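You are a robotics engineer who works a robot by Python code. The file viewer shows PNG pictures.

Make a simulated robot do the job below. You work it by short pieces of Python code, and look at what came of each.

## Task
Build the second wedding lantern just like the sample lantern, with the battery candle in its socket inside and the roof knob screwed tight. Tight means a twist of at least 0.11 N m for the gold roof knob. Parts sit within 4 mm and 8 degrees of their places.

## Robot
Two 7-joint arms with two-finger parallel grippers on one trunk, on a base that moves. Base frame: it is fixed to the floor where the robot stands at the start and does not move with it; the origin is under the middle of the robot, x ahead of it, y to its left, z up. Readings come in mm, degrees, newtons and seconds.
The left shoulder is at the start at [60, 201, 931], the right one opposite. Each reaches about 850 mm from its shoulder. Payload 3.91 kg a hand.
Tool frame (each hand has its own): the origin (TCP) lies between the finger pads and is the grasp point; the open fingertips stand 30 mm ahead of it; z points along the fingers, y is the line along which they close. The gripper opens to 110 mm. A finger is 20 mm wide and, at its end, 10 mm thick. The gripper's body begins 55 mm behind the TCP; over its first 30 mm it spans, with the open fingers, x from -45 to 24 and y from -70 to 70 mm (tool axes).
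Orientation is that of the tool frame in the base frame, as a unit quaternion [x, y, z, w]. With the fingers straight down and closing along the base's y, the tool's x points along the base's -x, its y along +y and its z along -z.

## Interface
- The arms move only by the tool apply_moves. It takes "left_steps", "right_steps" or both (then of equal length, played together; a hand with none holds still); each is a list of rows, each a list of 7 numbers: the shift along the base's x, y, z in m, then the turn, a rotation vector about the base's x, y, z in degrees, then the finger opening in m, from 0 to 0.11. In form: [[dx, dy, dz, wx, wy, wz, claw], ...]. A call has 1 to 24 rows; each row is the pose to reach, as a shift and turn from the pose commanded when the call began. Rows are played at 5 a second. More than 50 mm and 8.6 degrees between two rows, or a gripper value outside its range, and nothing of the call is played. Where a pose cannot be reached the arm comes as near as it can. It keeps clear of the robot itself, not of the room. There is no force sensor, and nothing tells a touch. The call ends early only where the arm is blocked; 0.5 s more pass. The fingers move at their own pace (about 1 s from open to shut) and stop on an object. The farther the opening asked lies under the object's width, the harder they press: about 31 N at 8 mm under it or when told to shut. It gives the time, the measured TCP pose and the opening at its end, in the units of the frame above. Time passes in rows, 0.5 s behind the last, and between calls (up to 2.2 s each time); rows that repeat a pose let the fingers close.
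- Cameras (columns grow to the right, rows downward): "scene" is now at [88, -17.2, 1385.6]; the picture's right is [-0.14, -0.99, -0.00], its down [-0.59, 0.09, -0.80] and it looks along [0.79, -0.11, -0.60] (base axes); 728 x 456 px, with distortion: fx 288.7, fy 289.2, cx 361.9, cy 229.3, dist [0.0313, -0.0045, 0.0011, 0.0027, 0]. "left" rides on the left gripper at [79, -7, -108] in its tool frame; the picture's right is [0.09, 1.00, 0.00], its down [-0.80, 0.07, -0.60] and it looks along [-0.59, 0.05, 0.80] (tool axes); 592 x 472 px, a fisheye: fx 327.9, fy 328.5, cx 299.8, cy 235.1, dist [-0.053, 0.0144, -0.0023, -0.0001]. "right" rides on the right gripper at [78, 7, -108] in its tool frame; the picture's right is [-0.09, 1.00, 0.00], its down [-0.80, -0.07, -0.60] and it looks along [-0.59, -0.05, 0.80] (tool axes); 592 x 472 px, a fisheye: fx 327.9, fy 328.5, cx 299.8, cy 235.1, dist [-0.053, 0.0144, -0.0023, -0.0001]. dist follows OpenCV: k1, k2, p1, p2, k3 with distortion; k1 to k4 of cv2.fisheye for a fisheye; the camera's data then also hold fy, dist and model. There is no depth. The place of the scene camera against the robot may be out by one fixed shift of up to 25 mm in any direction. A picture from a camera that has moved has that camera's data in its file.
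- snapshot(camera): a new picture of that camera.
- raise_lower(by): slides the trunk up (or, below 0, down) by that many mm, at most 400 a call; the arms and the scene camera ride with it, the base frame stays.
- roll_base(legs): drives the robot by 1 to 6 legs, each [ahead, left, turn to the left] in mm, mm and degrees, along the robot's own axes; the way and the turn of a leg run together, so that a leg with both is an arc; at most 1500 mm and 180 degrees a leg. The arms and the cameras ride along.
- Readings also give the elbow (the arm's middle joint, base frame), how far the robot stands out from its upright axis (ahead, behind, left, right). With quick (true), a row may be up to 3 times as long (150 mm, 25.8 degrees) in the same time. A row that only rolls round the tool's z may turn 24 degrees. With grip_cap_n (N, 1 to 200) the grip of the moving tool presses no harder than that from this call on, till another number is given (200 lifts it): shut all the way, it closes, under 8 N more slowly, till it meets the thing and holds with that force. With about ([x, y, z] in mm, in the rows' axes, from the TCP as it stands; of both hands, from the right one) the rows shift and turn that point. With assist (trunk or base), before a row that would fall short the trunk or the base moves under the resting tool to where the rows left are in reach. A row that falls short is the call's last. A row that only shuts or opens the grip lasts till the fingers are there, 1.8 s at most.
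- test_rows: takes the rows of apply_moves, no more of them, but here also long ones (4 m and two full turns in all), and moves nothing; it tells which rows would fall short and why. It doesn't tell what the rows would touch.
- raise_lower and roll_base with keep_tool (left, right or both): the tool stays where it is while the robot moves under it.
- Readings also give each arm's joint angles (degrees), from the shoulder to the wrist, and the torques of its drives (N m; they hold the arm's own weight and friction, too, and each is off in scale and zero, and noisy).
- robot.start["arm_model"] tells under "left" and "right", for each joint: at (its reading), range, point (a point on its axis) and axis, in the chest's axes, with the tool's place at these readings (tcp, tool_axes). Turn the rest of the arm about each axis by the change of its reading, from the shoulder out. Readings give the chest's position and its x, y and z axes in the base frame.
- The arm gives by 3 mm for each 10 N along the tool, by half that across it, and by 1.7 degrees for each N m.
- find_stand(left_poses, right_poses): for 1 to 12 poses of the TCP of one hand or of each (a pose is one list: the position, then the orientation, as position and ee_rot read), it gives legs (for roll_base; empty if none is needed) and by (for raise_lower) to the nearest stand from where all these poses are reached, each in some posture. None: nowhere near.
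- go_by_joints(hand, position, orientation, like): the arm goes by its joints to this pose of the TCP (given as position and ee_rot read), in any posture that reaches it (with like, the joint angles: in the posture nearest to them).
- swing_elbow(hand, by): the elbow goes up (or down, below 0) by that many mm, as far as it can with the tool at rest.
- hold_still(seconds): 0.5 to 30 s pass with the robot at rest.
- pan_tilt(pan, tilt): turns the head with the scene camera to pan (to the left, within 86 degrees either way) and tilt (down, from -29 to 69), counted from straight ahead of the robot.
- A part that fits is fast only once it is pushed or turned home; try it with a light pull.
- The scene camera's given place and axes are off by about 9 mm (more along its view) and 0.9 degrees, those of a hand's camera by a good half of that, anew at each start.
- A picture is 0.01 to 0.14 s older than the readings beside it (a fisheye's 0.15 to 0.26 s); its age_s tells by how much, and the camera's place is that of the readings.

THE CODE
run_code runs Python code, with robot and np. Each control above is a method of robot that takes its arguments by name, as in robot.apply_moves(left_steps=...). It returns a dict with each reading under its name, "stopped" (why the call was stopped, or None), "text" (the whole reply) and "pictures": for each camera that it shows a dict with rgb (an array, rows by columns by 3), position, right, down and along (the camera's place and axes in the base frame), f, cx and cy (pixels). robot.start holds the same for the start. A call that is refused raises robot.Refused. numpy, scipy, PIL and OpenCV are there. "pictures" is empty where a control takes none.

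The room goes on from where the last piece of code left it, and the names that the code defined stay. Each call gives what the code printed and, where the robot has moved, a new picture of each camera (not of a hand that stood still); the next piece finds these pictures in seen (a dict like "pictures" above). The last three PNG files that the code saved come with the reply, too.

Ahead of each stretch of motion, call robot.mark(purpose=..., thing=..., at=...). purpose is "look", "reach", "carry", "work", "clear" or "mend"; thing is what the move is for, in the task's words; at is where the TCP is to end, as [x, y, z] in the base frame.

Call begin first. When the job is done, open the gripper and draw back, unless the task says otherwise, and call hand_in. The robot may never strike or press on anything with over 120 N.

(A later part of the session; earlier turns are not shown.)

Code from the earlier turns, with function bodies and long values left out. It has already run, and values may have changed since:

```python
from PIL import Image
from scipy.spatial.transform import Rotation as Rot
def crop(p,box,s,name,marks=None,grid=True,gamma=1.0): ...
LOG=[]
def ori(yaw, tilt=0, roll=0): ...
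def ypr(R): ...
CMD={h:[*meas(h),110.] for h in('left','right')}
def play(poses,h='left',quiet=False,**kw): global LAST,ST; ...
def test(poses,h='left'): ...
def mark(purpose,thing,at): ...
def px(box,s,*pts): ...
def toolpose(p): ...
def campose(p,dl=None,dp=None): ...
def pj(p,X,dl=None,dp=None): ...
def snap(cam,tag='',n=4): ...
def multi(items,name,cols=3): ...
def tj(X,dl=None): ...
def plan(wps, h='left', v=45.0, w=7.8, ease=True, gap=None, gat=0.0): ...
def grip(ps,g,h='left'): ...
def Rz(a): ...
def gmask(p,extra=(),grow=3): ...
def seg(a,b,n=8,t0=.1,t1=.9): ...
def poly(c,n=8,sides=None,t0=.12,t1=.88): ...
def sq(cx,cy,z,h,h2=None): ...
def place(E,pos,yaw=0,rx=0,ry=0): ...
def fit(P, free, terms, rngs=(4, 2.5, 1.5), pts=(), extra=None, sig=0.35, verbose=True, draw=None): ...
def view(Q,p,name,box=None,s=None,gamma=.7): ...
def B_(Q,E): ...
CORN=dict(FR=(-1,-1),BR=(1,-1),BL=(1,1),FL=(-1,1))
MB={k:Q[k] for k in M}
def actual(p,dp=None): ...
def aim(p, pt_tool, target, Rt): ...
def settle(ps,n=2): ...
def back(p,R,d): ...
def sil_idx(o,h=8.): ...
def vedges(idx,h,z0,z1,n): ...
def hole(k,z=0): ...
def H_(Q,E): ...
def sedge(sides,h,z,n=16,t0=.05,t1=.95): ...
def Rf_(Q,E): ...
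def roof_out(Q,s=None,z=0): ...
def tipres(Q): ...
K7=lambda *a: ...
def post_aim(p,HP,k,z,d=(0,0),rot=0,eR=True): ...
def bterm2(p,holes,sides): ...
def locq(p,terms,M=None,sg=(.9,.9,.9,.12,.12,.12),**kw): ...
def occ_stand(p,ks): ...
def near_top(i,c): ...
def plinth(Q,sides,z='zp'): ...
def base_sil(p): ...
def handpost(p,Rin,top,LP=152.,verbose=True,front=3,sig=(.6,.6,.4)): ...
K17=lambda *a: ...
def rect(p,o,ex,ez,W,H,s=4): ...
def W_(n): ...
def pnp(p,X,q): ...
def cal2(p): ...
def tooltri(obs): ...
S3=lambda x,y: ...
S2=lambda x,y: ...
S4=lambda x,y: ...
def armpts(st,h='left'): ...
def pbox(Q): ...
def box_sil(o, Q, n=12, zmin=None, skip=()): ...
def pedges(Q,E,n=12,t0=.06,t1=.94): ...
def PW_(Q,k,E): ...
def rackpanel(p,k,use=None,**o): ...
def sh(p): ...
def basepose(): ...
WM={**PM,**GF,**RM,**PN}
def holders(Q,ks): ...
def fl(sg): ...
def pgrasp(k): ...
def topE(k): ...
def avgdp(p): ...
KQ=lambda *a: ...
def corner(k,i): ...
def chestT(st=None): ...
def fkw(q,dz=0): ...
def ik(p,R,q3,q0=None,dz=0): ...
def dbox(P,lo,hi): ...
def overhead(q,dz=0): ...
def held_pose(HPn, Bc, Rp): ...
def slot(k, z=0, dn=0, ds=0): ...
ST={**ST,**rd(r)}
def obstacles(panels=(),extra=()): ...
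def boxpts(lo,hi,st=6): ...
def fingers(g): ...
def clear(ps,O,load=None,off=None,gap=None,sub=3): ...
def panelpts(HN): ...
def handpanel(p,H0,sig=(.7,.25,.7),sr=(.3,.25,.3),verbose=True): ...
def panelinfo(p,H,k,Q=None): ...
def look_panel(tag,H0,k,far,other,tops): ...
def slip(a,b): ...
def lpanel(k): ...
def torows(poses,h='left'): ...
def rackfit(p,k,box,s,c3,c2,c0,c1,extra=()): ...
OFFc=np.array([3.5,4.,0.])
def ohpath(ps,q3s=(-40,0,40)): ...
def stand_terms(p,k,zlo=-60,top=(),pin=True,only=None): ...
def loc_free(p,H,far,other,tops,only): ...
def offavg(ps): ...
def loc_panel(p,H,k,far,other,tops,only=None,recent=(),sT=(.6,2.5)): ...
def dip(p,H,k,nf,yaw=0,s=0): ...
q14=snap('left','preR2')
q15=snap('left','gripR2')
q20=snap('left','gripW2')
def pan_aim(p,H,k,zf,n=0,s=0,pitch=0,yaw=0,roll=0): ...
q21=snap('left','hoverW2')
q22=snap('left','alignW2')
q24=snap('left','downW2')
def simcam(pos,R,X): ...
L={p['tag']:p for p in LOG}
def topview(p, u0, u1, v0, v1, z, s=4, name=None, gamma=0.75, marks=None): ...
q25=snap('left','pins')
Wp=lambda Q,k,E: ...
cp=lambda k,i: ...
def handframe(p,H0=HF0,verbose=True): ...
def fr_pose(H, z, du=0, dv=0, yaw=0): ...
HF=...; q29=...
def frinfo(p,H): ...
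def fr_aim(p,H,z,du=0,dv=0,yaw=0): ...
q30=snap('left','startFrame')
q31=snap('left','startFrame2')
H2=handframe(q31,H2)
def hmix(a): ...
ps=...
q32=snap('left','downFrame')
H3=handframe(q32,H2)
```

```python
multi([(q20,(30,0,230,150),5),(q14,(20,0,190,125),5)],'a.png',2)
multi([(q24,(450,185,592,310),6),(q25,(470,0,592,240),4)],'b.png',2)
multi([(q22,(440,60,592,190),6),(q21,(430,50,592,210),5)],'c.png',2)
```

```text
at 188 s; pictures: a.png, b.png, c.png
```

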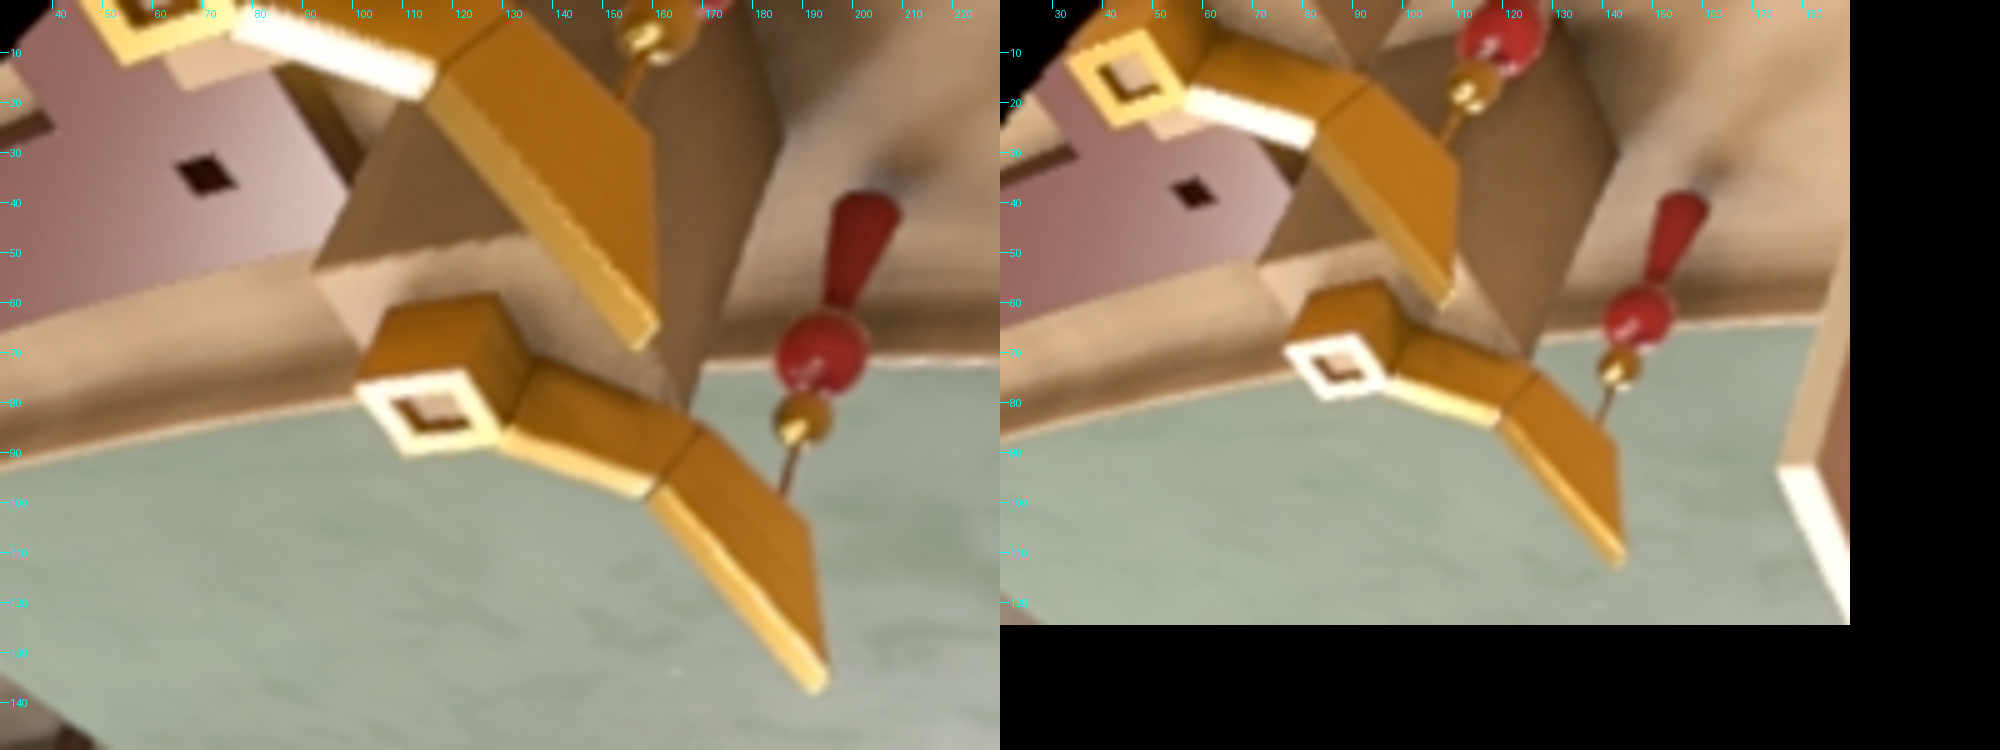

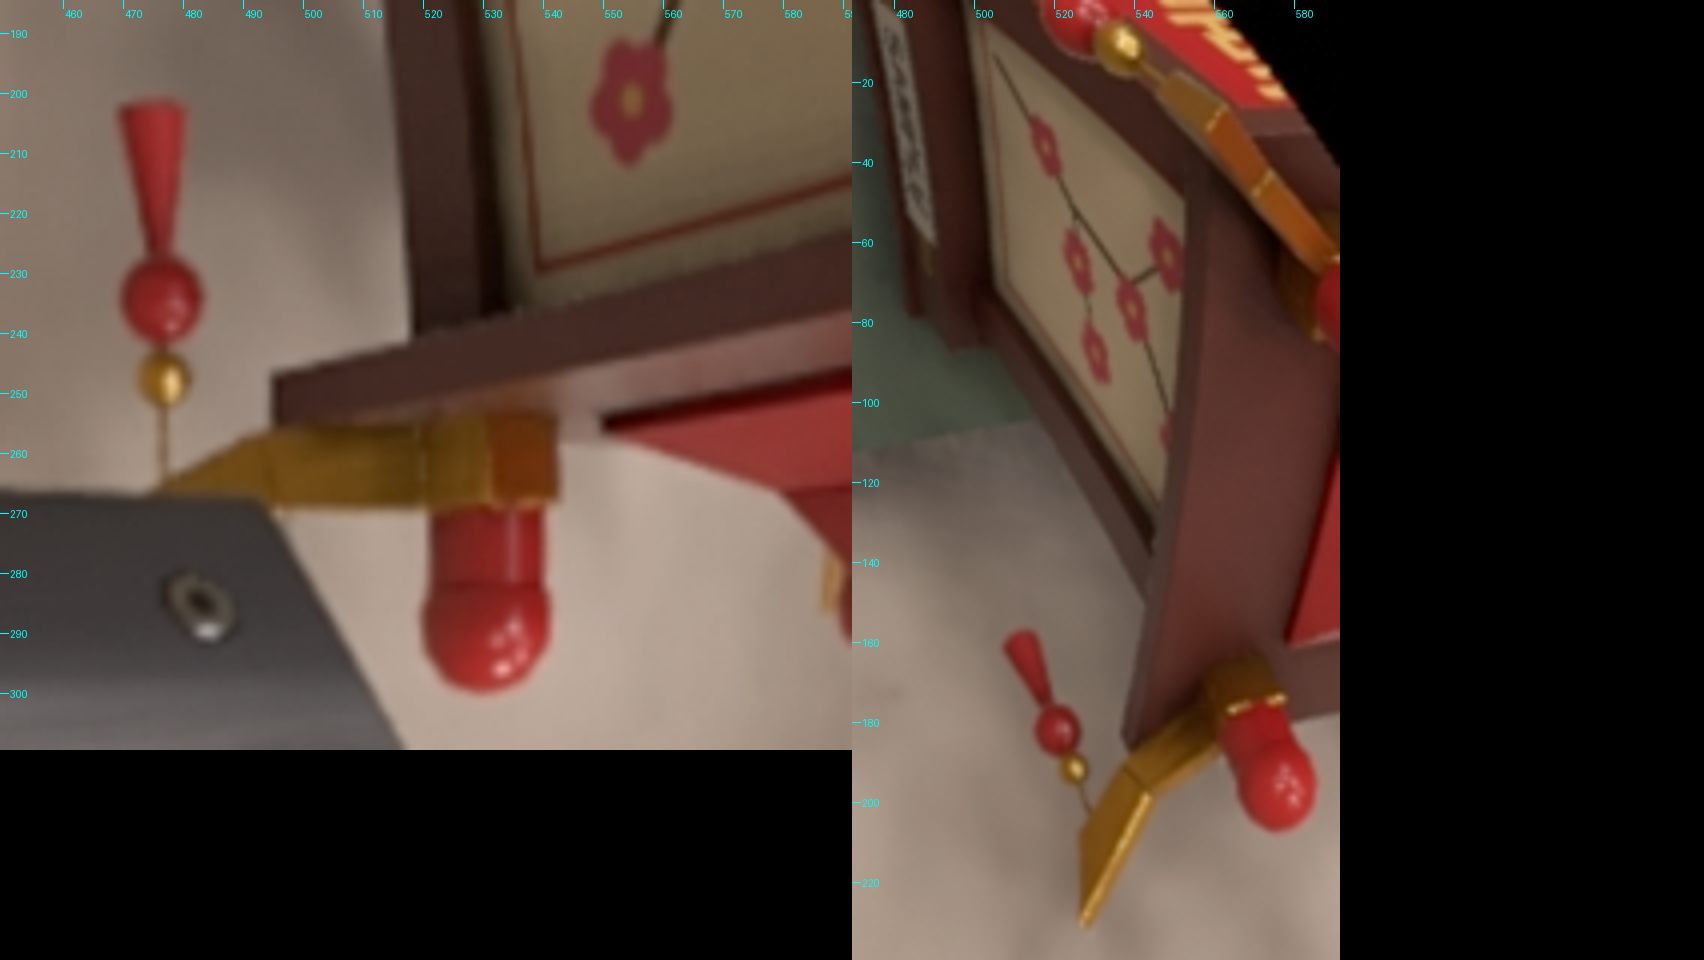

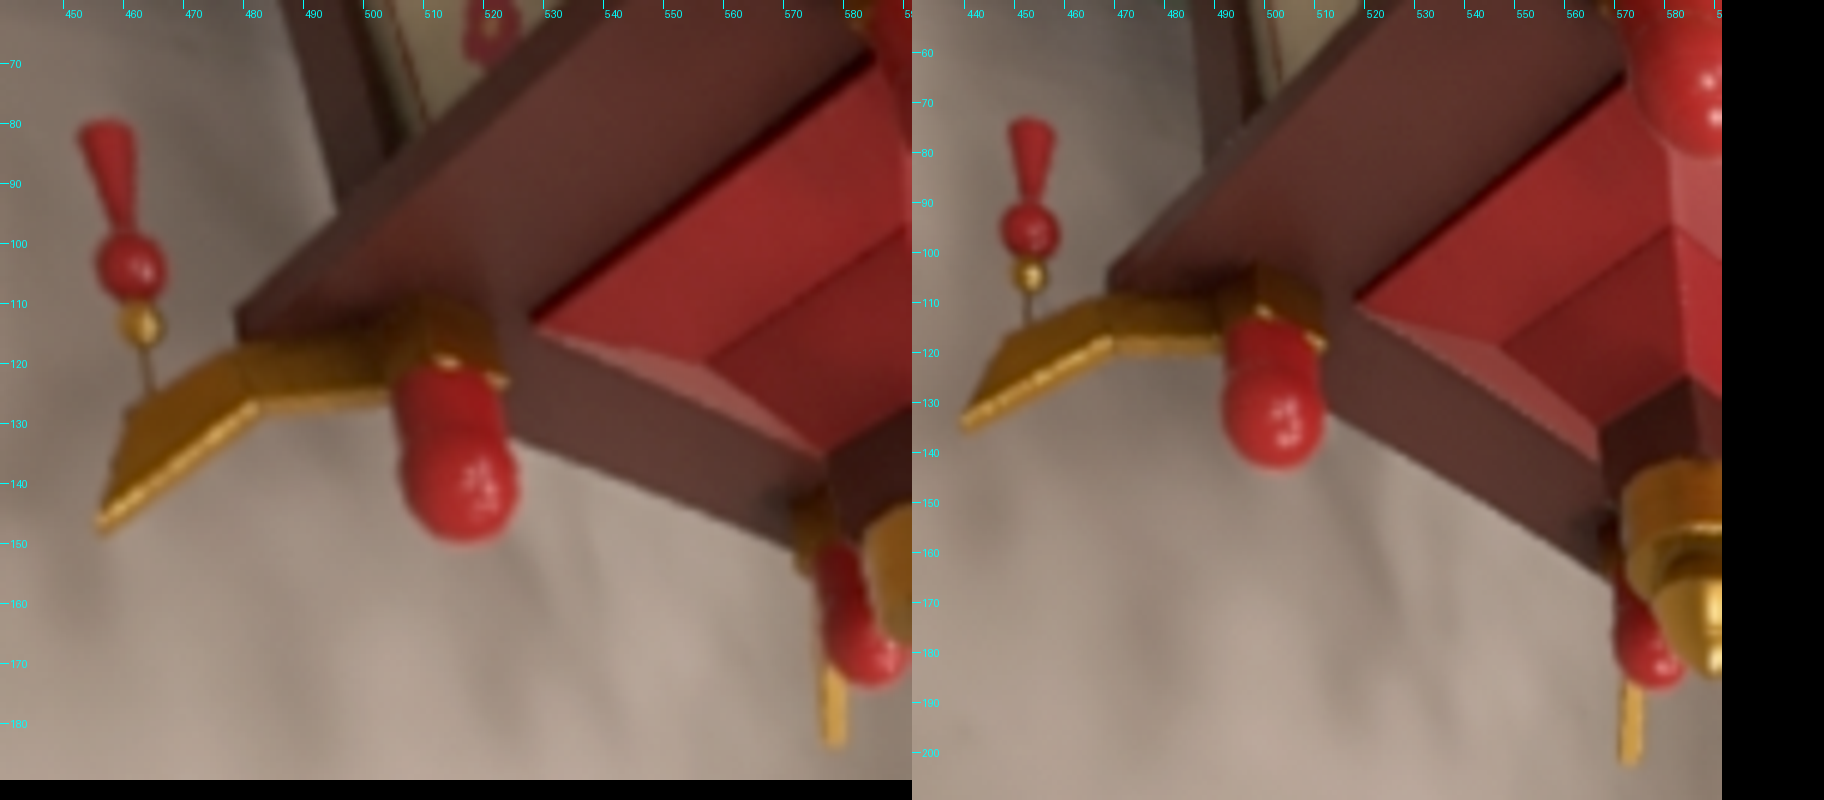

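```python
def hk_pts(Q):
    # hook frame: x along the arm, origin at the ring's bottom middle
    a=Q['ka']*2**.5;h=Q['kh'];t=Q['kt'];P=Q['kp']
    D={'A':(0,0,0)}
    D={'Tb':(-a,0,h),'Tl':(0,a,h),'Tr':(0,-a,h),'Bb':(-a,0,0),'Bl':(0,a,0),'Br':(0,-a,0)}
    for s,n in((1,'l'),(-1,'r')):
        D.update({'root_t'+n:(a-t,s*t,P[0]),'root_b'+n:(a-t,s*t,P[1]),'bend_t'+n:(P[2],s*t,P[3]),'bend_b'+n:(P[4],s*t,P[5]),'low'+n:(P[6],s*t,P[7]),'tip'+n:(P[8],s*t,P[9])})
    D.update({'gold':(P[10],0,P[11]),'red':(P[10],0,P[12])})
    return {k:np.array(v,float) for k,v in D.items()}
def KW(Q,k,E): return place(E,np.r_[Q[k][:2],Q['kz']],Q[k][2])
WM.update(ka=7.,kh=11.,kt=2.,kp=np.array([11,2,31,12,32,2,50,11,60,30,48,-6,-16.]),kz=813.)
for i in range(4): WM['K%d'%(i+1)]=np.array([949,98-72*i,-45.])
for p in(q14,q15,q20): print(p['tag'],pj(p,KW(WM,'K4',hk_pts(WM)['Tb']),None,p['dp']))
crop(q15,(10,20,200,150),6,'a.png',gamma=.8)
print([(p['tag'],pj(p,KW(WM,'K1',hk_pts(WM)['Tb']),None,p['dp']).round().tolist(),int(np.linalg.norm(campose(p,None,p['dp'])[0]-[949,98,820]))) for p in LOG if p['cam']=='left' and 'dp' in p and 0<pj(p,KW(WM,'K1',hk_pts(WM)['Tb']),None,p['dp'])[1]<255 and 0<pj(p,KW(WM,'K1',hk_pts(WM)['Tb']),None,p['dp'])[0]<592])
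```

```text
preR2 [87.67 66.05]
gripR2 [46.45 81.08]
gripW2 [116.88  71.24]
[('stand', [324.0, 115.0], 436), ('toCandle1', [217.0, 244.0], 395), ('prePost2', [136.0, 171.0], 372), ('gripPost2', [112.0, 198.0], 324), ('prePost3', [123.0, 148.0], 334), ('stand2', [167.0, 153.0], 380)]
at 188 s; pictures: a.png
```

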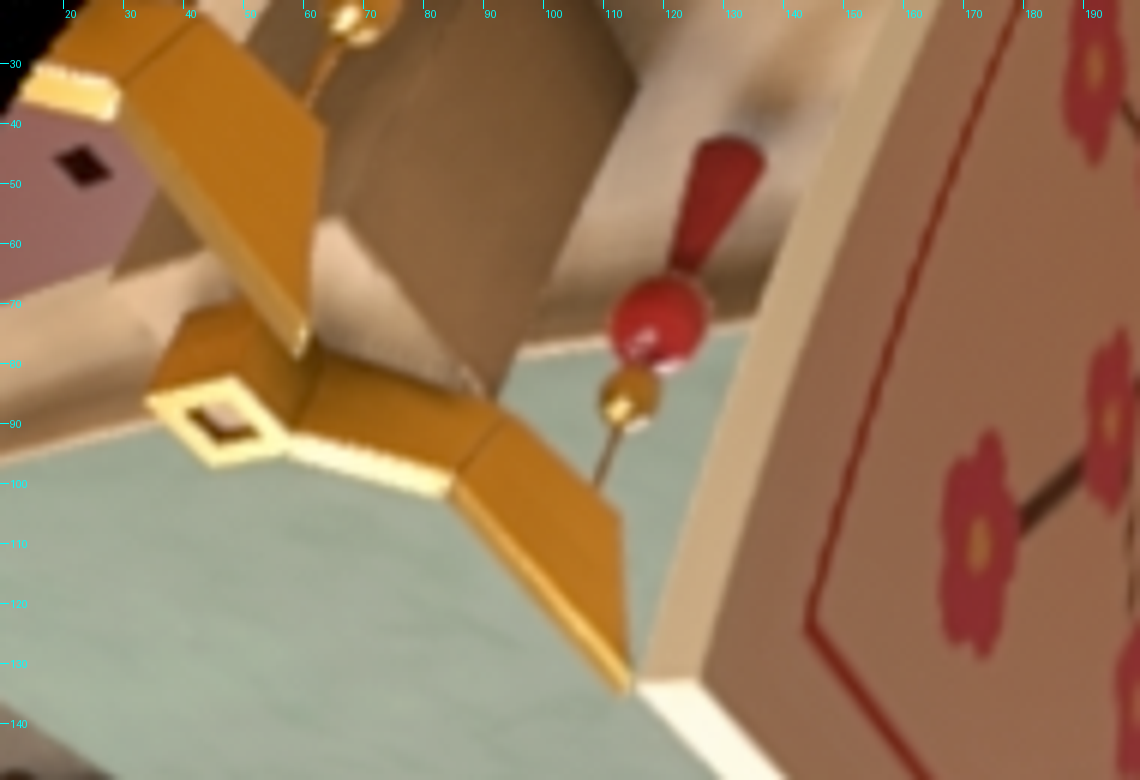

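```python
obs=[(q20,(30,0),5,'K4',dict(Tb=(355,385),Tl=(465,370),Tr=(405,457),Bb=(387,305),Bl=(497,292),root_tl=(503,425),root_bl=(535,355),bend_tl=(655,482),bend_bl=(700,425),lowl=(810,527),tipl=(828,677),tipr=(815,693),bend_tr=(645,500),gold=(803,420),red=(821,357))),
(q14,(20,0),5,'K4',dict(Tb=(285,345),Tl=(360,333),Tr=(322,402),Bb=(307,288),Bl=(382,277),bend_tl=(503,413),bend_bl=(533,370),lowl=(616,440),tipl=(626,553),gold=(619,369),red=(639,318))),
(q15,(10,20),6,'K4',dict(Tb=(145,400),Tl=(235,376),Tr=(212,467),Bb=(188,315),bend_tl=(455,478),bend_bl=(508,413),lowl=(622,515),tipl=(632,680),gold=(630,398),red=(659,323))),
(q20,(30,0),5,'K3',dict(bend_tl=(437,63),bend_bl=(515,18),lowl=(651,132),tipl=(658,325),tipr=(640,351))),
(q14,(20,0),5,'K3',dict(Tb=(65,57),Tl=(145,28),Tr=(115,128),bend_tl=(317,122),bend_bl=(368,78),lowl=(458,155),tipl=(457,292),gold=(471,86),red=(502,35))),
(q15,(10,20),6,'K3',dict(bend_tl=(120,90),bend_bl=(195,22),lowl=(326,125),tipl=(309,335)))]
pp=[(p,(lambda Q,k=k,n=n:KW(Q,k,hk_pts(Q)[n])),'w',px(b,s,c)[0],.4) for p,b,s,k,D in obs for n,c in D.items()]
dps={'dp:'+p['tag']:p['dp'] for p in(q14,q15,q20)}
Q=fit({**WM,**dps},{'K3':[8,8,8],'K4':[8,8,8],'kz':3,'ka':1,'kh':2,'kt':1,'kp':4.,**{k:[.5,.5,.5,.1,.1,.1] for k in dps}},[],pts=pp,rngs=(1,1))
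print(np.abs([pj(p,fn(Q),None,Q['dp:'+p['tag']])-q for p,fn,_,q,_ in pp]).mean())
for k in('K3','K4','kz','ka','kh','kt','kp'): WM[k]=Q[k]
d=WM['K3']-WM['K4'];WM['K2']=WM['K3']+d*[1,1,0];WM['K1']=WM['K3']+2*d*[1,1,0]
it=[]
for t in('gripPost2','prePost3','stand2'):
    p=L[t];m=np.concatenate([pj(p,KW(WM,k,np.array(list(hk_pts(WM).values()))),None,p['dp']) for k in('K1','K2','K3')]);b=(int(m[:,0].min())-10,int(m[:,1].min())-10,int(m[:,0].max())+10,int(m[:,1].max())+10);it.append((p,b,7,m))
multi(it,'a.png',3)
```

```text
K3 [942.09 -43.96 -45.43] +- [1.33 0.84 0.51]
   K4 [ 941.25 -115.49  -45.63] +- [1.34 1.41 0.5 ]
   kz 816.77 +- 1.22
   ka 7.72 +- 0.12
   kh 11.45 +- 0.24
   kt 2.24 +- 0.19
   kp [ 10.81   0.34  29.76  10.25  33.12   0.55  51.3    7.22  59.3   27.03  47.6   -7.98 -19.03] +- [0.42 0.42 0.32 0.36 0.36 0.37 0.47 0.43 0.54 0.5  0.45 0.42 0.42]
   dp:preR2 [ 0.46 -0.88 -0.04 -0.04 -0.03  0.12] +- [0.38 0.4  0.4  0.09 0.09 0.09]
   dp:gripR2 [-0.71 -0.34 -0.24 -0.06  0.05 -0.01] +- [0.41 0.39 0.39 0.09 0.09 0.09]
   dp:gripW2 [ 0.33 -0.35 -0.61 -0.03  0.01  0.02] +- [0.42 0.39 0.38 0.09 0.09 0.09]
   n [] med|r| px 0.202
0.3241704226999118
at 188 s; pictures: none, as the robot has not moved
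```

```python
print([x[1] for x in it])
multi(it,'b.png',3)
print(Image.open('b.png').size)
```

```text
[(94, 179, 201, 300), (105, 132, 199, 285), (151, 135, 258, 270)]
(2247, 1071)
at 188 s; pictures: none, as the robot has not moved
```

```python
multi([(a,b,6,m) for a,b,_,m in it],'b.png',3)
```

```text
at 188 s; pictures: b.png
```

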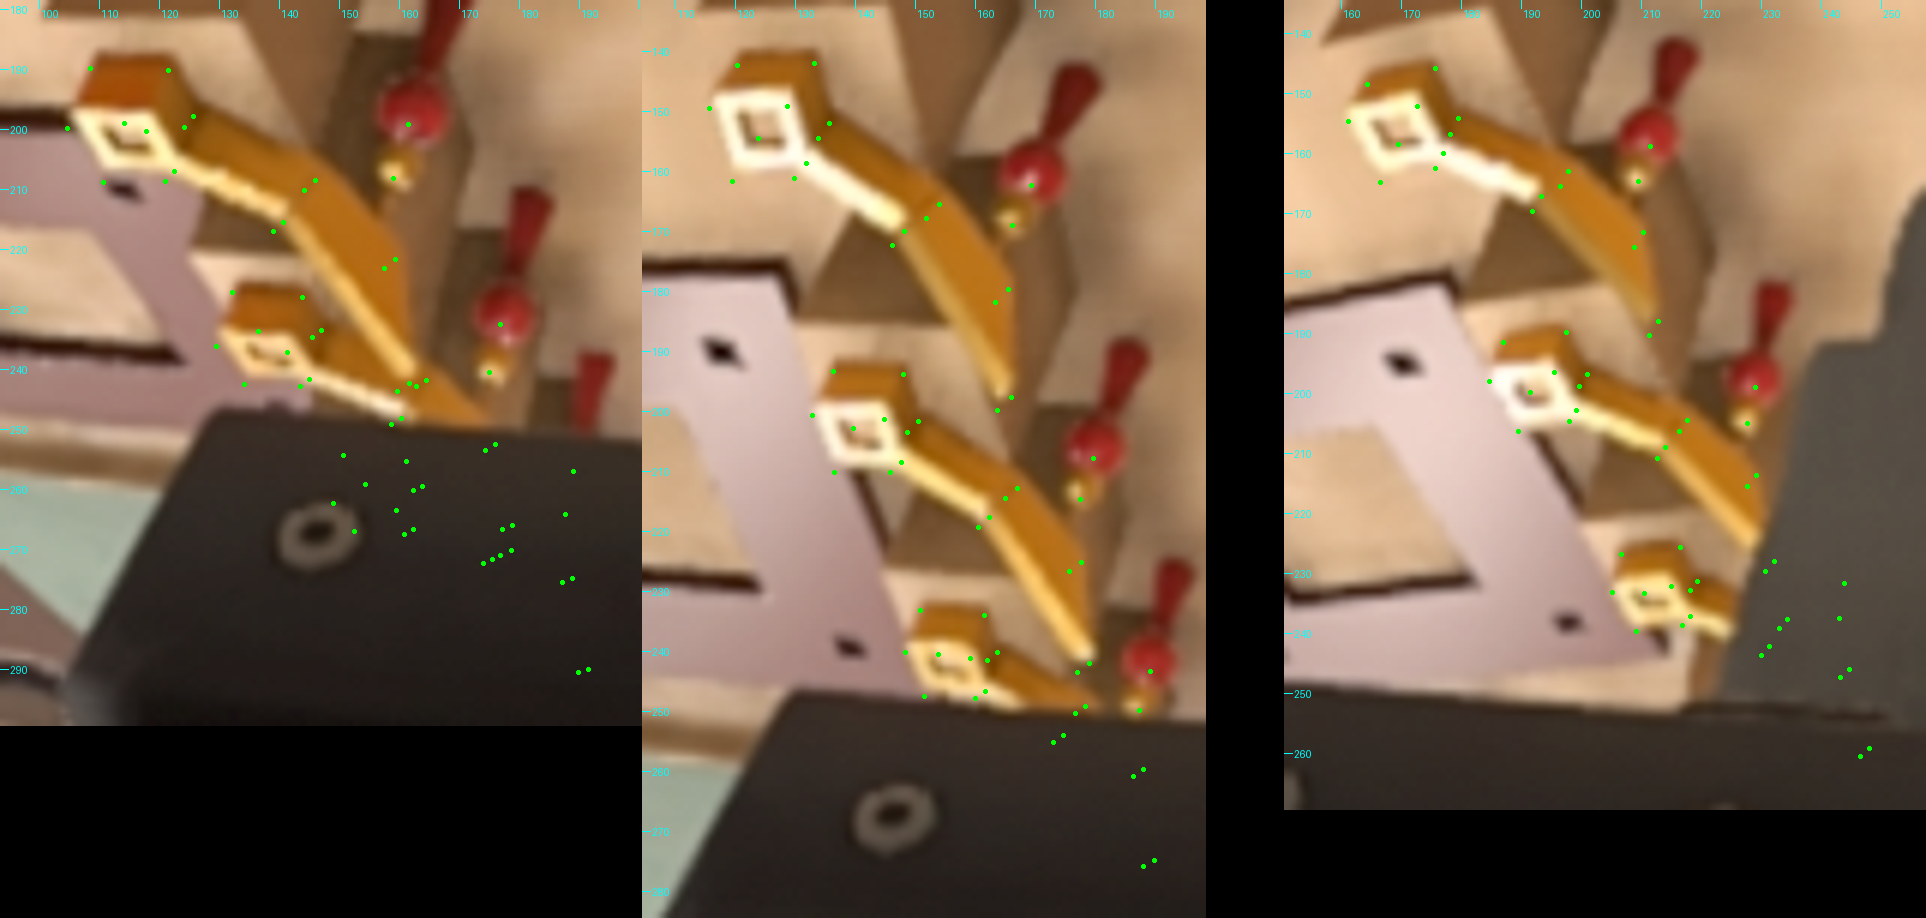

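```python
obs2=[(L['gripPost2'],(94,179),6,'K1',dict(gold=(397,174),red=(412,113),Tb=(74,108),Tr=(108,168))),(L['gripPost2'],(94,179),6,'K2',dict(gold=(492,371),red=(506,314))),
(L['prePost3'],(105,132),6,'K1',dict(gold=(370,220),red=(392,173),Tb=(73,92),Tr=(95,167))),(L['prePost3'],(105,132),6,'K2',dict(gold=(437,491),red=(452,447),Tb=(174,400),Tr=(194,466))),(L['prePost3'],(105,132),6,'K3',dict(red=(507,661))),
(L['stand2'],(151,135),6,'K1',dict(gold=(351,177),red=(365,135),Tb=(63,105),Tr=(99,170))),(L['stand2'],(151,135),6,'K2',dict(gold=(460,420),red=(469,378)))]
KOBS=obs+obs2
def hookfit(OB):
    pp=[(p,(lambda Q,k=k,n=n:KW(Q,k,hk_pts(Q)[n])),'w',px(b,s,c)[0],.4) for p,b,s,k,D in OB for n,c in D.items()]
    dps={'dp:'+o[0]['tag']:o[0]['dp'] for o in OB}
    ex=lambda Q:np.r_[(Q['K1']-2*Q['K2']+Q['K3'])/.7,(Q['K2']-2*Q['K3']+Q['K4'])/.7,(Q['K1'][2]-Q['K4'][2])/.7]
    Q=fit({**WM,**dps},{**{'K%d'%i:[8,8,8] for i in(1,2,3,4)},'kz':3,'ka':1,'kh':2,'kt':1,'kp':4.,**{k:[.6,.6,.6,.12,.12,.12] for k in dps}},[],pts=pp,rngs=(1,1),extra=ex,verbose=False)
    print('res',np.abs([pj(p,fn(Q),None,Q['dp:'+p['tag']])-q for p,fn,_,q,_ in pp]).mean())
    for k in('K1','K2','K3','K4','kz','ka','kh','kt','kp'): WM[k]=Q[k];print(k,np.round(Q[k],2))
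    return Q
Q=hookfit(KOBS)
```

```text
res 0.3166885444117132
K1 [944.54 100.52 -46.87]
K2 [943.    28.26 -46.14]
K3 [941.52 -44.06 -45.63]
K4 [ 940.49 -116.16  -45.56]
kz 815.73
ka 7.8
kh 11.46
kt 2.25
kp [ 10.8    0.26  29.87  10.31  33.26   0.54  51.53   7.26  59.57  27.18  47.76  -7.62 -19.43]
at 188 s; pictures: none, as the robot has not moved
```

```python
KT=26.;KG=np.array([13.,0,32.7])
def kgrasp(k): return KW(WM,k,KG),ori(WM[k][2],KT)
def hookpts():
    P=[boxpts((-8,-8,0),(8,8,11.4),3)@Rz(45).as_matrix().T,boxpts((8,-2.3,0),(33,2.3,11),4),boxpts((33,-2.3,3),(52,2.3,20),4),boxpts((50,-2.3,12),(60,2.3,27),4),boxpts((41.5,-6,-47),(54,6,0),4)]
    return np.concatenate(P)
HK0=dict(Rin=ori(0,KT).inv(),ht=ori(0,KT).inv().apply(-KG),hr=np.zeros(3))
bb=MB['b'];FRB=(bb+[-79,-79,131],bb+[79,79,137.5])
def O2(hooks=(),left=(),more=()):
    O=obstacles((),[lpanel(k) for k in 'BLRF']+[FRB,((820,140,760),(920,245,835))]+list(more))
    for k in hooks:
        a,b=CORN[k];h=hole(k,137)
        for r0,r1,z0,z1 in((-8,8,0,12),(8,24,0,12),(24,43,-47,28)):
            c=np.array([h+[a*r0,b*r0,z0],h+[a*r1,b*r1,z1]]);O.append((c.min(0),c.max(0)))
    for k in left:
        c=KW(WM,k,hookpts());O.append((c.min(0),c.max(0)))
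    for i in range(4): c=WM['K%d'%(i+1)];O.append(((c[0]-21,c[1]-21,760),(c[0]+25,c[1]+21,815)))
    return O
p0,R0,_=CMD['left']
kg,Rk=kgrasp('K1');pre=back(kg,Rk,42)-np.array([2.5,4.6,0]);print(kg,pre)
ps_open=grip([],56);sv=list(CMD['left']);CMD['left'][2]=56.
ps=plan([(p0+[0,0,32],R0),(p0+[-25,-45,42],ori(-6,2)),((985,260,965),ori(-30,18)),(pre+[-8,22,22],Rk),(pre,Rk)],gap=22,gat=.45)
clear(ps[1:],O2((),('K1','K2')));ohpath(ps,(0,));CMD['left']=sv
r=test(ps_open+ps+[(kg,Rk,22)])
```

```text
[953.43  91.03 848.43] [938.34  99.87 886.18]
clearance {'hand': (68.8, 'row', 0, 'obst', 3), 'fingers': (9.5, 'row', 0, 'obst', 29)}
overhead [69]
13 rows: every row is in reach
at 188 s; pictures: scene
```

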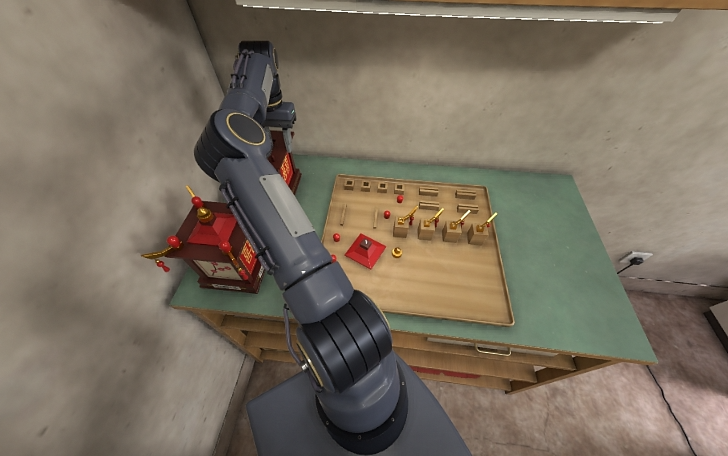

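```python
mark('clear','top frame',p0+[0,0,32])
play(ps_open,quiet=True)
mark('reach','gold hook',kg)
play(settle(ps))
q33=snap('left','preK1');q33['dp']=avgdp(q33)
m=pj(q33,KW(WM,'K1',np.array(list(hk_pts(WM).values()))),None,q33['dp'])
crop(q33,(270,60,360,200),7,'a.png',marks=m,gamma=.8)
```

```text
t=191.7 tcp [941.26 104.84 887.2 ] ypr [-46.4   25.67  -0.37] gap 22.2 | meas-cmd [2.92 4.96 1.02] [-0.01  0.5   0.47]
   q [84.1, 15.2, 42.6, 119.8, -29.0, 15.8, -14.9] tq [-1.0, -11.32, 3.32, -3.03, 0.15, -0.47, 0.02] elbow [ 721.51  304.7  1307.4 ] chest z 1031.1 stopped None
at 192 s; pictures: scene, left, a.png
```

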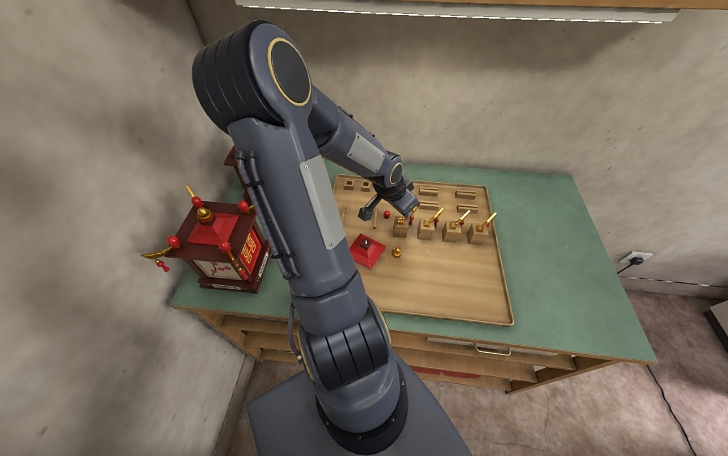

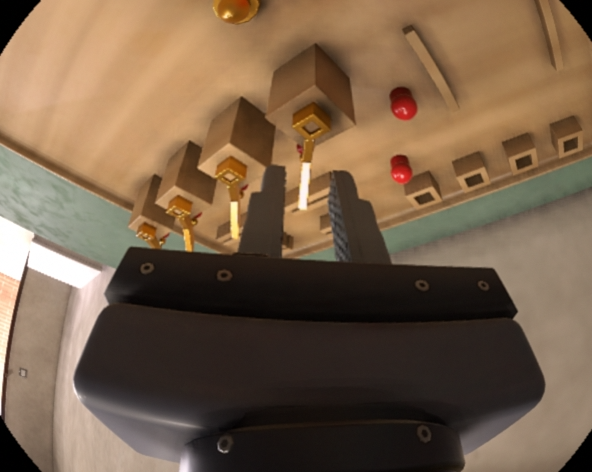

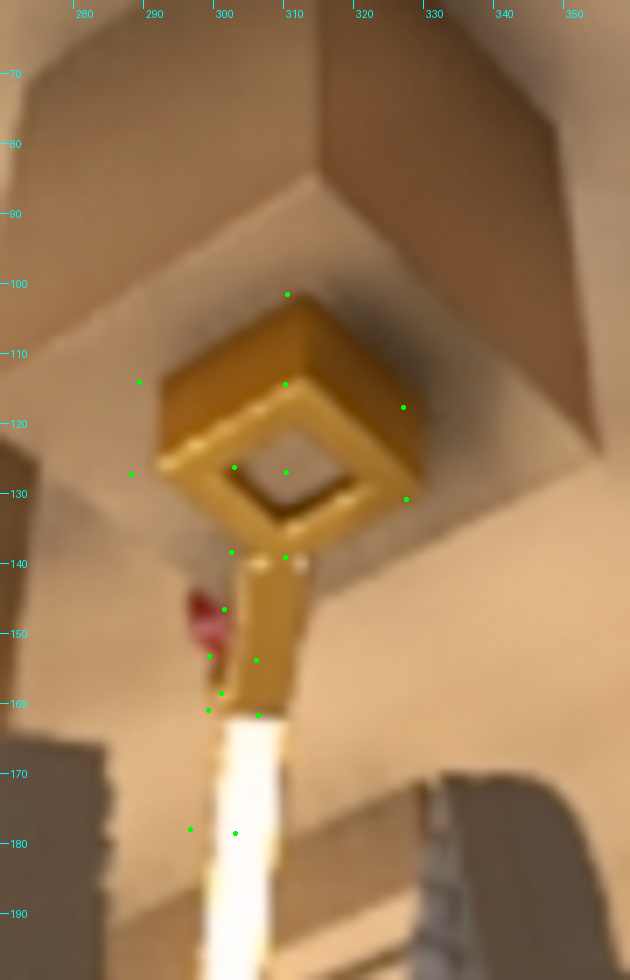

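```python
KOBS.append((q33,(270,60),7,'K1',dict(Tb=(302,375),Tl=(429,486),Tr=(153,463),Bb=(305,291),Br=(162,379),bend_tl=(287,718),bend_tr=(228,714))))
Q=hookfit(KOBS);print(Q['dp:preK1']-q33['dp'])
WM['kb']=4.2
def hk_terms(p,W,fr='w',hole_=True,arm2=True):
    D=lambda Q:hk_pts(Q);S=lambda a,b,n,t0=.15,t1=.85:(lambda Q:W(Q,seg(D(Q)[a],D(Q)[b],n,t0,t1)))
    o=dict(nomask=1)
    T=[(p,S('Tb','Tl',6),fr,o),(p,S('Tb','Tr',6),fr,o),(p,S('Bb','Bl',6),fr,o),(p,S('Bb','Br',6),fr,o),(p,S('Tl','Bl',4,.2,.8),fr,o),(p,S('Tr','Br',4,.2,.8),fr,o),(p,S('Tl','root_tl',5),fr,o),(p,S('Tr','root_tr',5),fr,o)]
    if arm2: T+=[(p,S('bend_tl','tipl',8,.08,.9),fr,o),(p,S('bend_tr','tipr',8,.08,.9),fr,o),(p,S('bend_tl','bend_tr',2,.35,.65),fr,o),(p,S('tipl','tipr',2,.35,.65),fr,o),(p,S('root_tl','bend_tl',5,.2,.9),fr,o)]
    return T
p=q33
T=hk_terms(p,lambda Q,E:KW(Q,'K1',E))
Q1=fit(WM,{'K1':[1,1,1.5],'kz':1,'ka':.2,'kh':.3,'kt':.2,'kp':.3},T,rngs=(2.5,1.5,1.2));view(Q1,p,'a.png')
```

```text
res 0.33650165616570943
K1 [944.86 101.22 -46.12]
K2 [943.25  28.78 -45.61]
K3 [941.75 -43.86 -45.29]
K4 [ 940.67 -115.84  -45.17]
kz 815.95
ka 7.78
kh 11.3
kt 2.44
kp [ 10.97   0.46  29.93  10.59  33.18   0.78  51.38   7.59  59.38  27.37  47.63  -7.4  -19.16]
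[-0.23 -0.95  0.22 -0.01  0.04 -0.04]
   K1 [944.72 102.68 -46.11] +- [0.39 0.34 0.12]
   kz 816.54 +- 0.55
   ka 7.83 +- 0.07
   kh 11.08 +- 0.16
   kt 2.76 +- 0.07
   kp [ 11.38   0.46  30.16  10.86  33.18   0.78  51.38   7.59  59.43  27.45  47.63  -7.4  -19.16] +- [0.24 0.3  0.25 0.24 0.3  0.3  0.3  0.3  0.28 0.24 0.3  0.3  0.3 ]
   n [6, 6, 6, 6, 4, 4, 5, 5, 8, 8, 2, 2, 5] med|r| px 0.249
at 192 s; pictures: a.png
```

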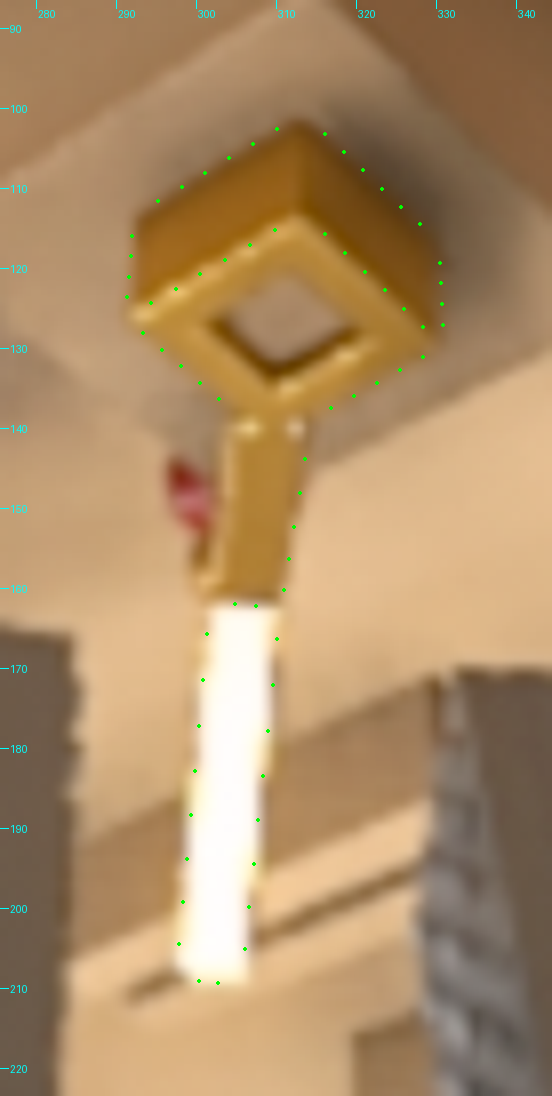

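```python
for k in('K1','kz','ka','kh','kt','kp'): WM[k]=Q1[k]
WM['kt']=2.6
kg,Rk=kgrasp('K1');g,Rgc=aim(q33,np.zeros(3),kg,Rk);print(g,ypr(Rgc))
mark('reach','gold hook',kg)
play(grip(plan([(g,Rgc)],v=25),0),grip_cap_n=40)
q34=snap('left','gripK1')
KY={'BR':-45,'BL':45,'FL':135,'FR':-135}
def k_pose(H,k,z,du=0,dv=0,yaw=0):
    # ring's bottom z over the frame's top
    Rt=Rz(MB['byaw']+KY[k]+yaw)*(H['Rin']*Rot.from_rotvec(np.radians(H['hr']))).inv()
    return hole(k,137.3+z)+[du,dv,0]-Rt.apply(H['ht']),Rt
hp_,hR=k_pose(HK0,'BL',28);hp_=hp_-np.array([2.3,4.6,0]);print(hp_)
ps2=plan([(g+[0,0,16],Rgc),(g+[4,20,60],Rgc),((985,290,990),ori(-10,KT)),((1060,470,1040),ori(30,KT)),(hp_+[-18,-18,42],hR),(hp_+[-2,-2,22],hR),(hp_,hR)])
clear(ps2[2:],O2((),('K2',)),H_(HK0,hookpts()),gap=5);ohpath(ps2,(0,));r=test(ps2)
```

```text
[950.79  87.85 847.74] [-46.54  26.35   0.26]
t=193.2 tcp [952.35  92.73 848.4 ] ypr [-46.45  26.18  -0.28] gap 5.1 | meas-cmd [1.56 4.88 0.66] [-0.24  0.51  0.09]
   q [70.2, 21.6, 27.7, 118.1, -39.1, 9.4, -5.5] tq [-2.1, -12.77, 2.26, -2.33, -0.03, -0.48, 0.08] elbow [ 761.05  290.1  1288.9 ] chest z 1031.0 stopped None
[1147.48  575.13  989.99]
clearance {'hand': (49.2, 'row', 13, 'obst', 21), 'fingers': (13.4, 'row', 13, 'obst', 5), 'load': (0.3, 'row', 11, 'obst', 5)}
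overhead [54]
16 rows: every row is in reach
at 193 s; pictures: scene, left
```

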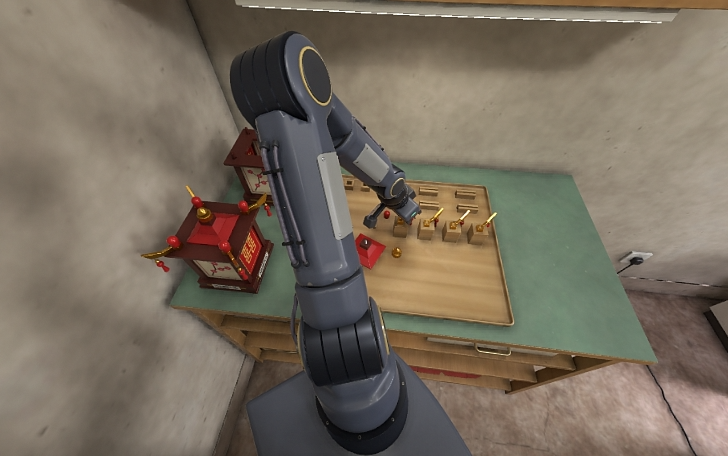

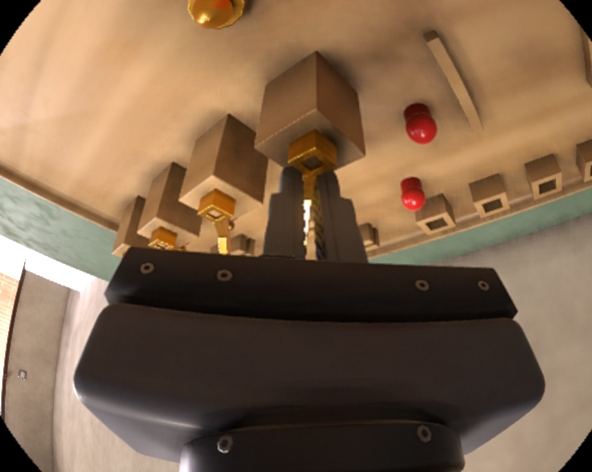

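```python
ps2=plan([(g+[0,0,16],Rgc),(g+[3,20,60],Rgc),((975,300,985),ori(-8,KT)),((1035,505,1040),ori(36,KT)),(hp_+[-22,-10,52],hR),(hp_+[-1,-1,28],hR),(hp_,hR)])
clear(ps2[2:],O2((),('K2',)),H_(HK0,hookpts()),gap=5);ohpath(ps2,(0,));r=test(ps2)
print([np.round(x[0]).tolist() for x in ps2[:3]])
```

```text
clearance {'hand': (49.2, 'row', 15, 'obst', 21), 'fingers': (13.4, 'row', 15, 'obst', 5), 'load': (2.3, 'row', 8, 'obst', 1)}
overhead [60]
18 rows: every row is in reach
[[951.0, 89.0, 873.0], [954.0, 110.0, 910.0], [957.0, 139.0, 931.0]]
at 193 s; pictures: scene
```

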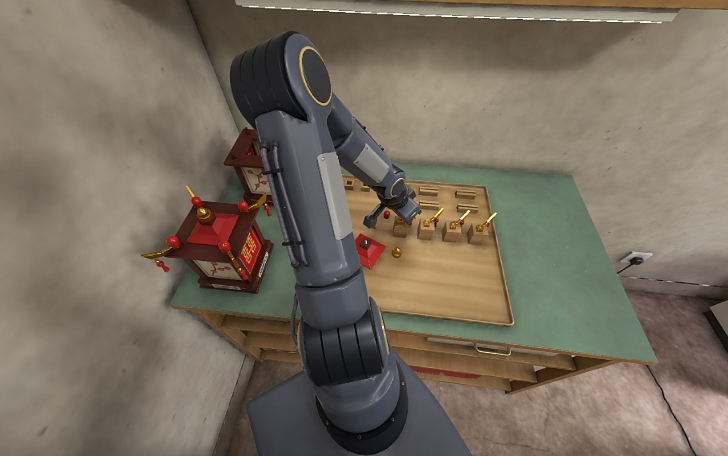

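```python
def ohrows(ps,q3=None):
    q=np.array(ST['left_joint angles']);o=[]
    for p_,R_,_ in ps:
        q,e=ik(p_+OFFc,R_,q[2] if q3 is None else q3,q);o.append((int(overhead(q)[0]),round(float(np.max(e)),1) if np.ndim(e) else round(float(e),1)))
    print([a for a,b in o],'ik err',max(b for a,b in o))
ps2=plan([(g+[0,0,16],Rgc),(g+[2,20,60],Rgc),((958,310,1012),ori(-5,KT)),((1005,490,1044),ori(36,KT)),((1070,548,1044),hR),(hp_+[-20,-6,50],hR),(hp_+[-1,0,26],hR),(hp_,hR)])
clear(ps2[2:],O2((),('K2',)),H_(HK0,hookpts()),gap=5); ohrows(ps2,40)
```

```text
clearance {'hand': (49.2, 'row', 14, 'obst', 21), 'fingers': (13.4, 'row', 15, 'obst', 5), 'load': (2.7, 'row', 0, 'obst', 32)}
[226, 215, 204, 192, 183, 176, 171, 165, 155, 142, 126, 107, 86, 69, 69, 80, 103, 111] ik err 0.0
at 193 s; pictures: none, as the robot has not moved
```

```python
clear(ps2[5:],O2((),('K2',)),H_(HK0,hookpts()),gap=5) if False else None
mark('carry','gold hook',k_pose(HK0,'BL',0)[0])
play(settle([(g+[0,0,9],Rgc,0.)]+ps2))
q35=snap('left','hoverK1');q35['dp']=avgdp(q35)
crop(q35,(270,70,360,190),8,'a.png',gamma=.7)
```

```text
t=198.2 tcp [1149.25  581.18  991.3 ] ypr [44.31 25.83 -0.42] gap 5.1 | meas-cmd [1.77 6.05 1.31] [-0.42 -0.17  0.2 ]
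   q [90.7, 43.8, 15.3, 27.8, -21.1, 64.3, 18.6] tq [-0.52, -20.55, 0.71, -6.36, -0.24, -0.37, 0.09] elbow [ 806.59  372.31 1177.2 ] chest z 1031.0 stopped None
at 198 s; pictures: scene, left, a.png
```

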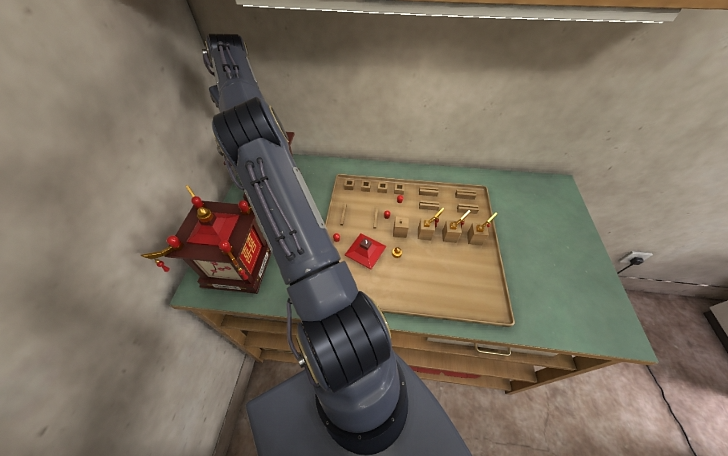

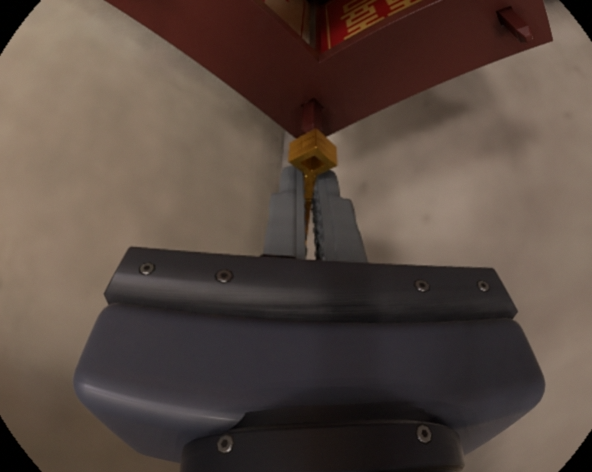

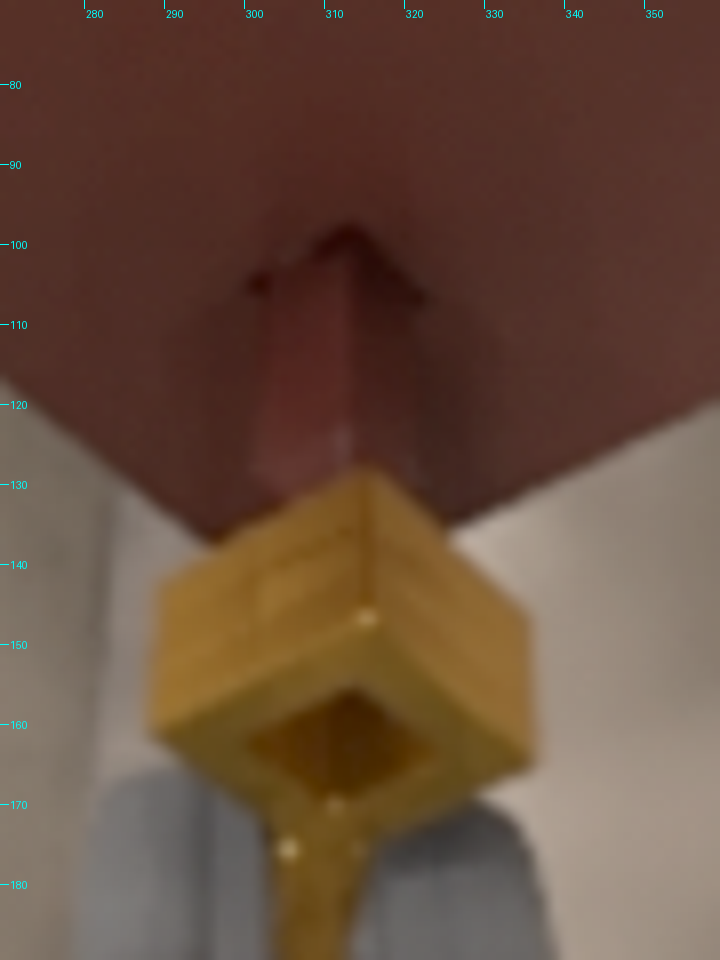

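```python
def handhook(p,H0=HK0,sig=(.6,.3,.6),sr=(.3,1.,.3)):
    H={**{k:WM[k] for k in('ka','kh','kt','kp')},'Rin':H0['Rin'],'ht':np.array(H0['ht']),'hr':np.array(H0['hr']),'kb':WM['kb']}
    T=hk_terms(p,H_,'t',arm2=False)+[(p,lambda Q:H_(Q,place(poly(sq(0,0,Q['kh'],Q['kb']),4,t0=.25,t1=.75),(0,0,0),45)),'t',dict(nomask=1,rng=1.5))]
    return fit(H,dict(ht=sig,hr=sr,kb=.1),T,rngs=(3,1.5,1.2))
WM['g']=B_(MB,np.array([0,0,137.3]));WM['gyaw']=MB['byaw']
def G_(Q,E): return place(E,Q['g'],Q['gyaw'])
def gpin(Q,k,E): a,b=CORN[k];return G_(Q,np.asarray(E)+[a*55+Q['N'+k][0],b*55+Q['N'+k][1],0])
for k in CORN: WM['N'+k]=np.zeros(2)
def pin_terms(p,k,z0=3,z1=13,mid=True):
    o=campose(p,None,p.get('dp'))[0]-hole(k);idx=list(sil_idx(o,3.4))
    if mid: idx.append(int(np.argmin(np.linalg.norm(sq(0,0,0,3.4)[:,:2]-o[:2],axis=1))))
    return [(p,lambda Q:gpin(Q,k,vedges(sorted(set(idx)),Q['pinw'],z0,z1,6)),'w',dict(rng=2,thr=2.))]
def loc_top(p,k,occ=(),others=(),inner=True,sz=1.5,verbose=True):
    p['occ']=list(occ);p['msk']=gmask(p,grow=2)
    T=[(p,lambda Q:G_(Q,poly(sq(0,0,0,78),30,None,.02,.98)),'w')]+([(p,lambda Q:G_(Q,poly(sq(0,0,0,34.97),12)),'w',dict(thr=2.5))] if inner else [])
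    Q=fit(WM,{'g':[2,2,sz],'gyaw':.7},T,rngs=(5,3,1.5),verbose=False)
    ks=([k] if k else [])+list(others)
    for j in ks: T=T+pin_terms(p,j)
    Q=fit({**WM,'g':Q['g'],'gyaw':Q['gyaw']},{'g':[2,2,sz],'gyaw':.7,**{'N'+j:.5 for j in ks}},T,rngs=(2,1.5),verbose=verbose);return Q
import inspect
p=q35;HK=handhook(p);view(HK,p,'a.png')
Qg=loc_top(p,'BL',[tj(H_(HK,boxpts((-8,-8,0),(8,8,11.4),8)@Rz(45).as_matrix().T))],('FL',));view(Qg,p,'b.png',gamma=.6)
def ringinfo(p,H,Q,k):
    t,R=actual(p);c=t+R.apply(H['ht']);Rr=R*H['Rin']*Rot.from_rotvec(np.radians(H['hr']))*Rz(Q['gyaw']+KY[k]).inv()
    print('ring-pin',c-gpin(Q,k,np.zeros(3)),'rot',np.degrees(Rr.as_rotvec()),'act-cmd',t-p['cmd'][0])
ringinfo(p,HK,Qg,'BL');print(HK0['ht'])
```

```text
   ht [24.38  0.02 23.59] +- [0.18 0.07 0.4 ]
   hr [-0.08  2.29 -0.07] +- [0.26 0.56 0.28]
   kb 4.05 +- 0.06
   n [6, 6, 5, 6, 4, 4, 5, 5, 16] med|r| px 0.303
   g [1080.34  510.39  938.85] +- [0.18 0.21 0.27]
   gyaw -0.91 +- 0.05
   NBL [0.23 0.41] +- [0.32 0.39]
   NFL [0.74 0.25] +- [0.34 0.46]
   n [49, 14, 17, 8] med|r| px 0.215
ring-pin [ 4.99  6.64 20.2 ] rot [-2.03  1.43  0.13] act-cmd [2.16 4.7  0.92]
[26.02  0.   23.69]
at 198 s; pictures: a.png, b.png
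```

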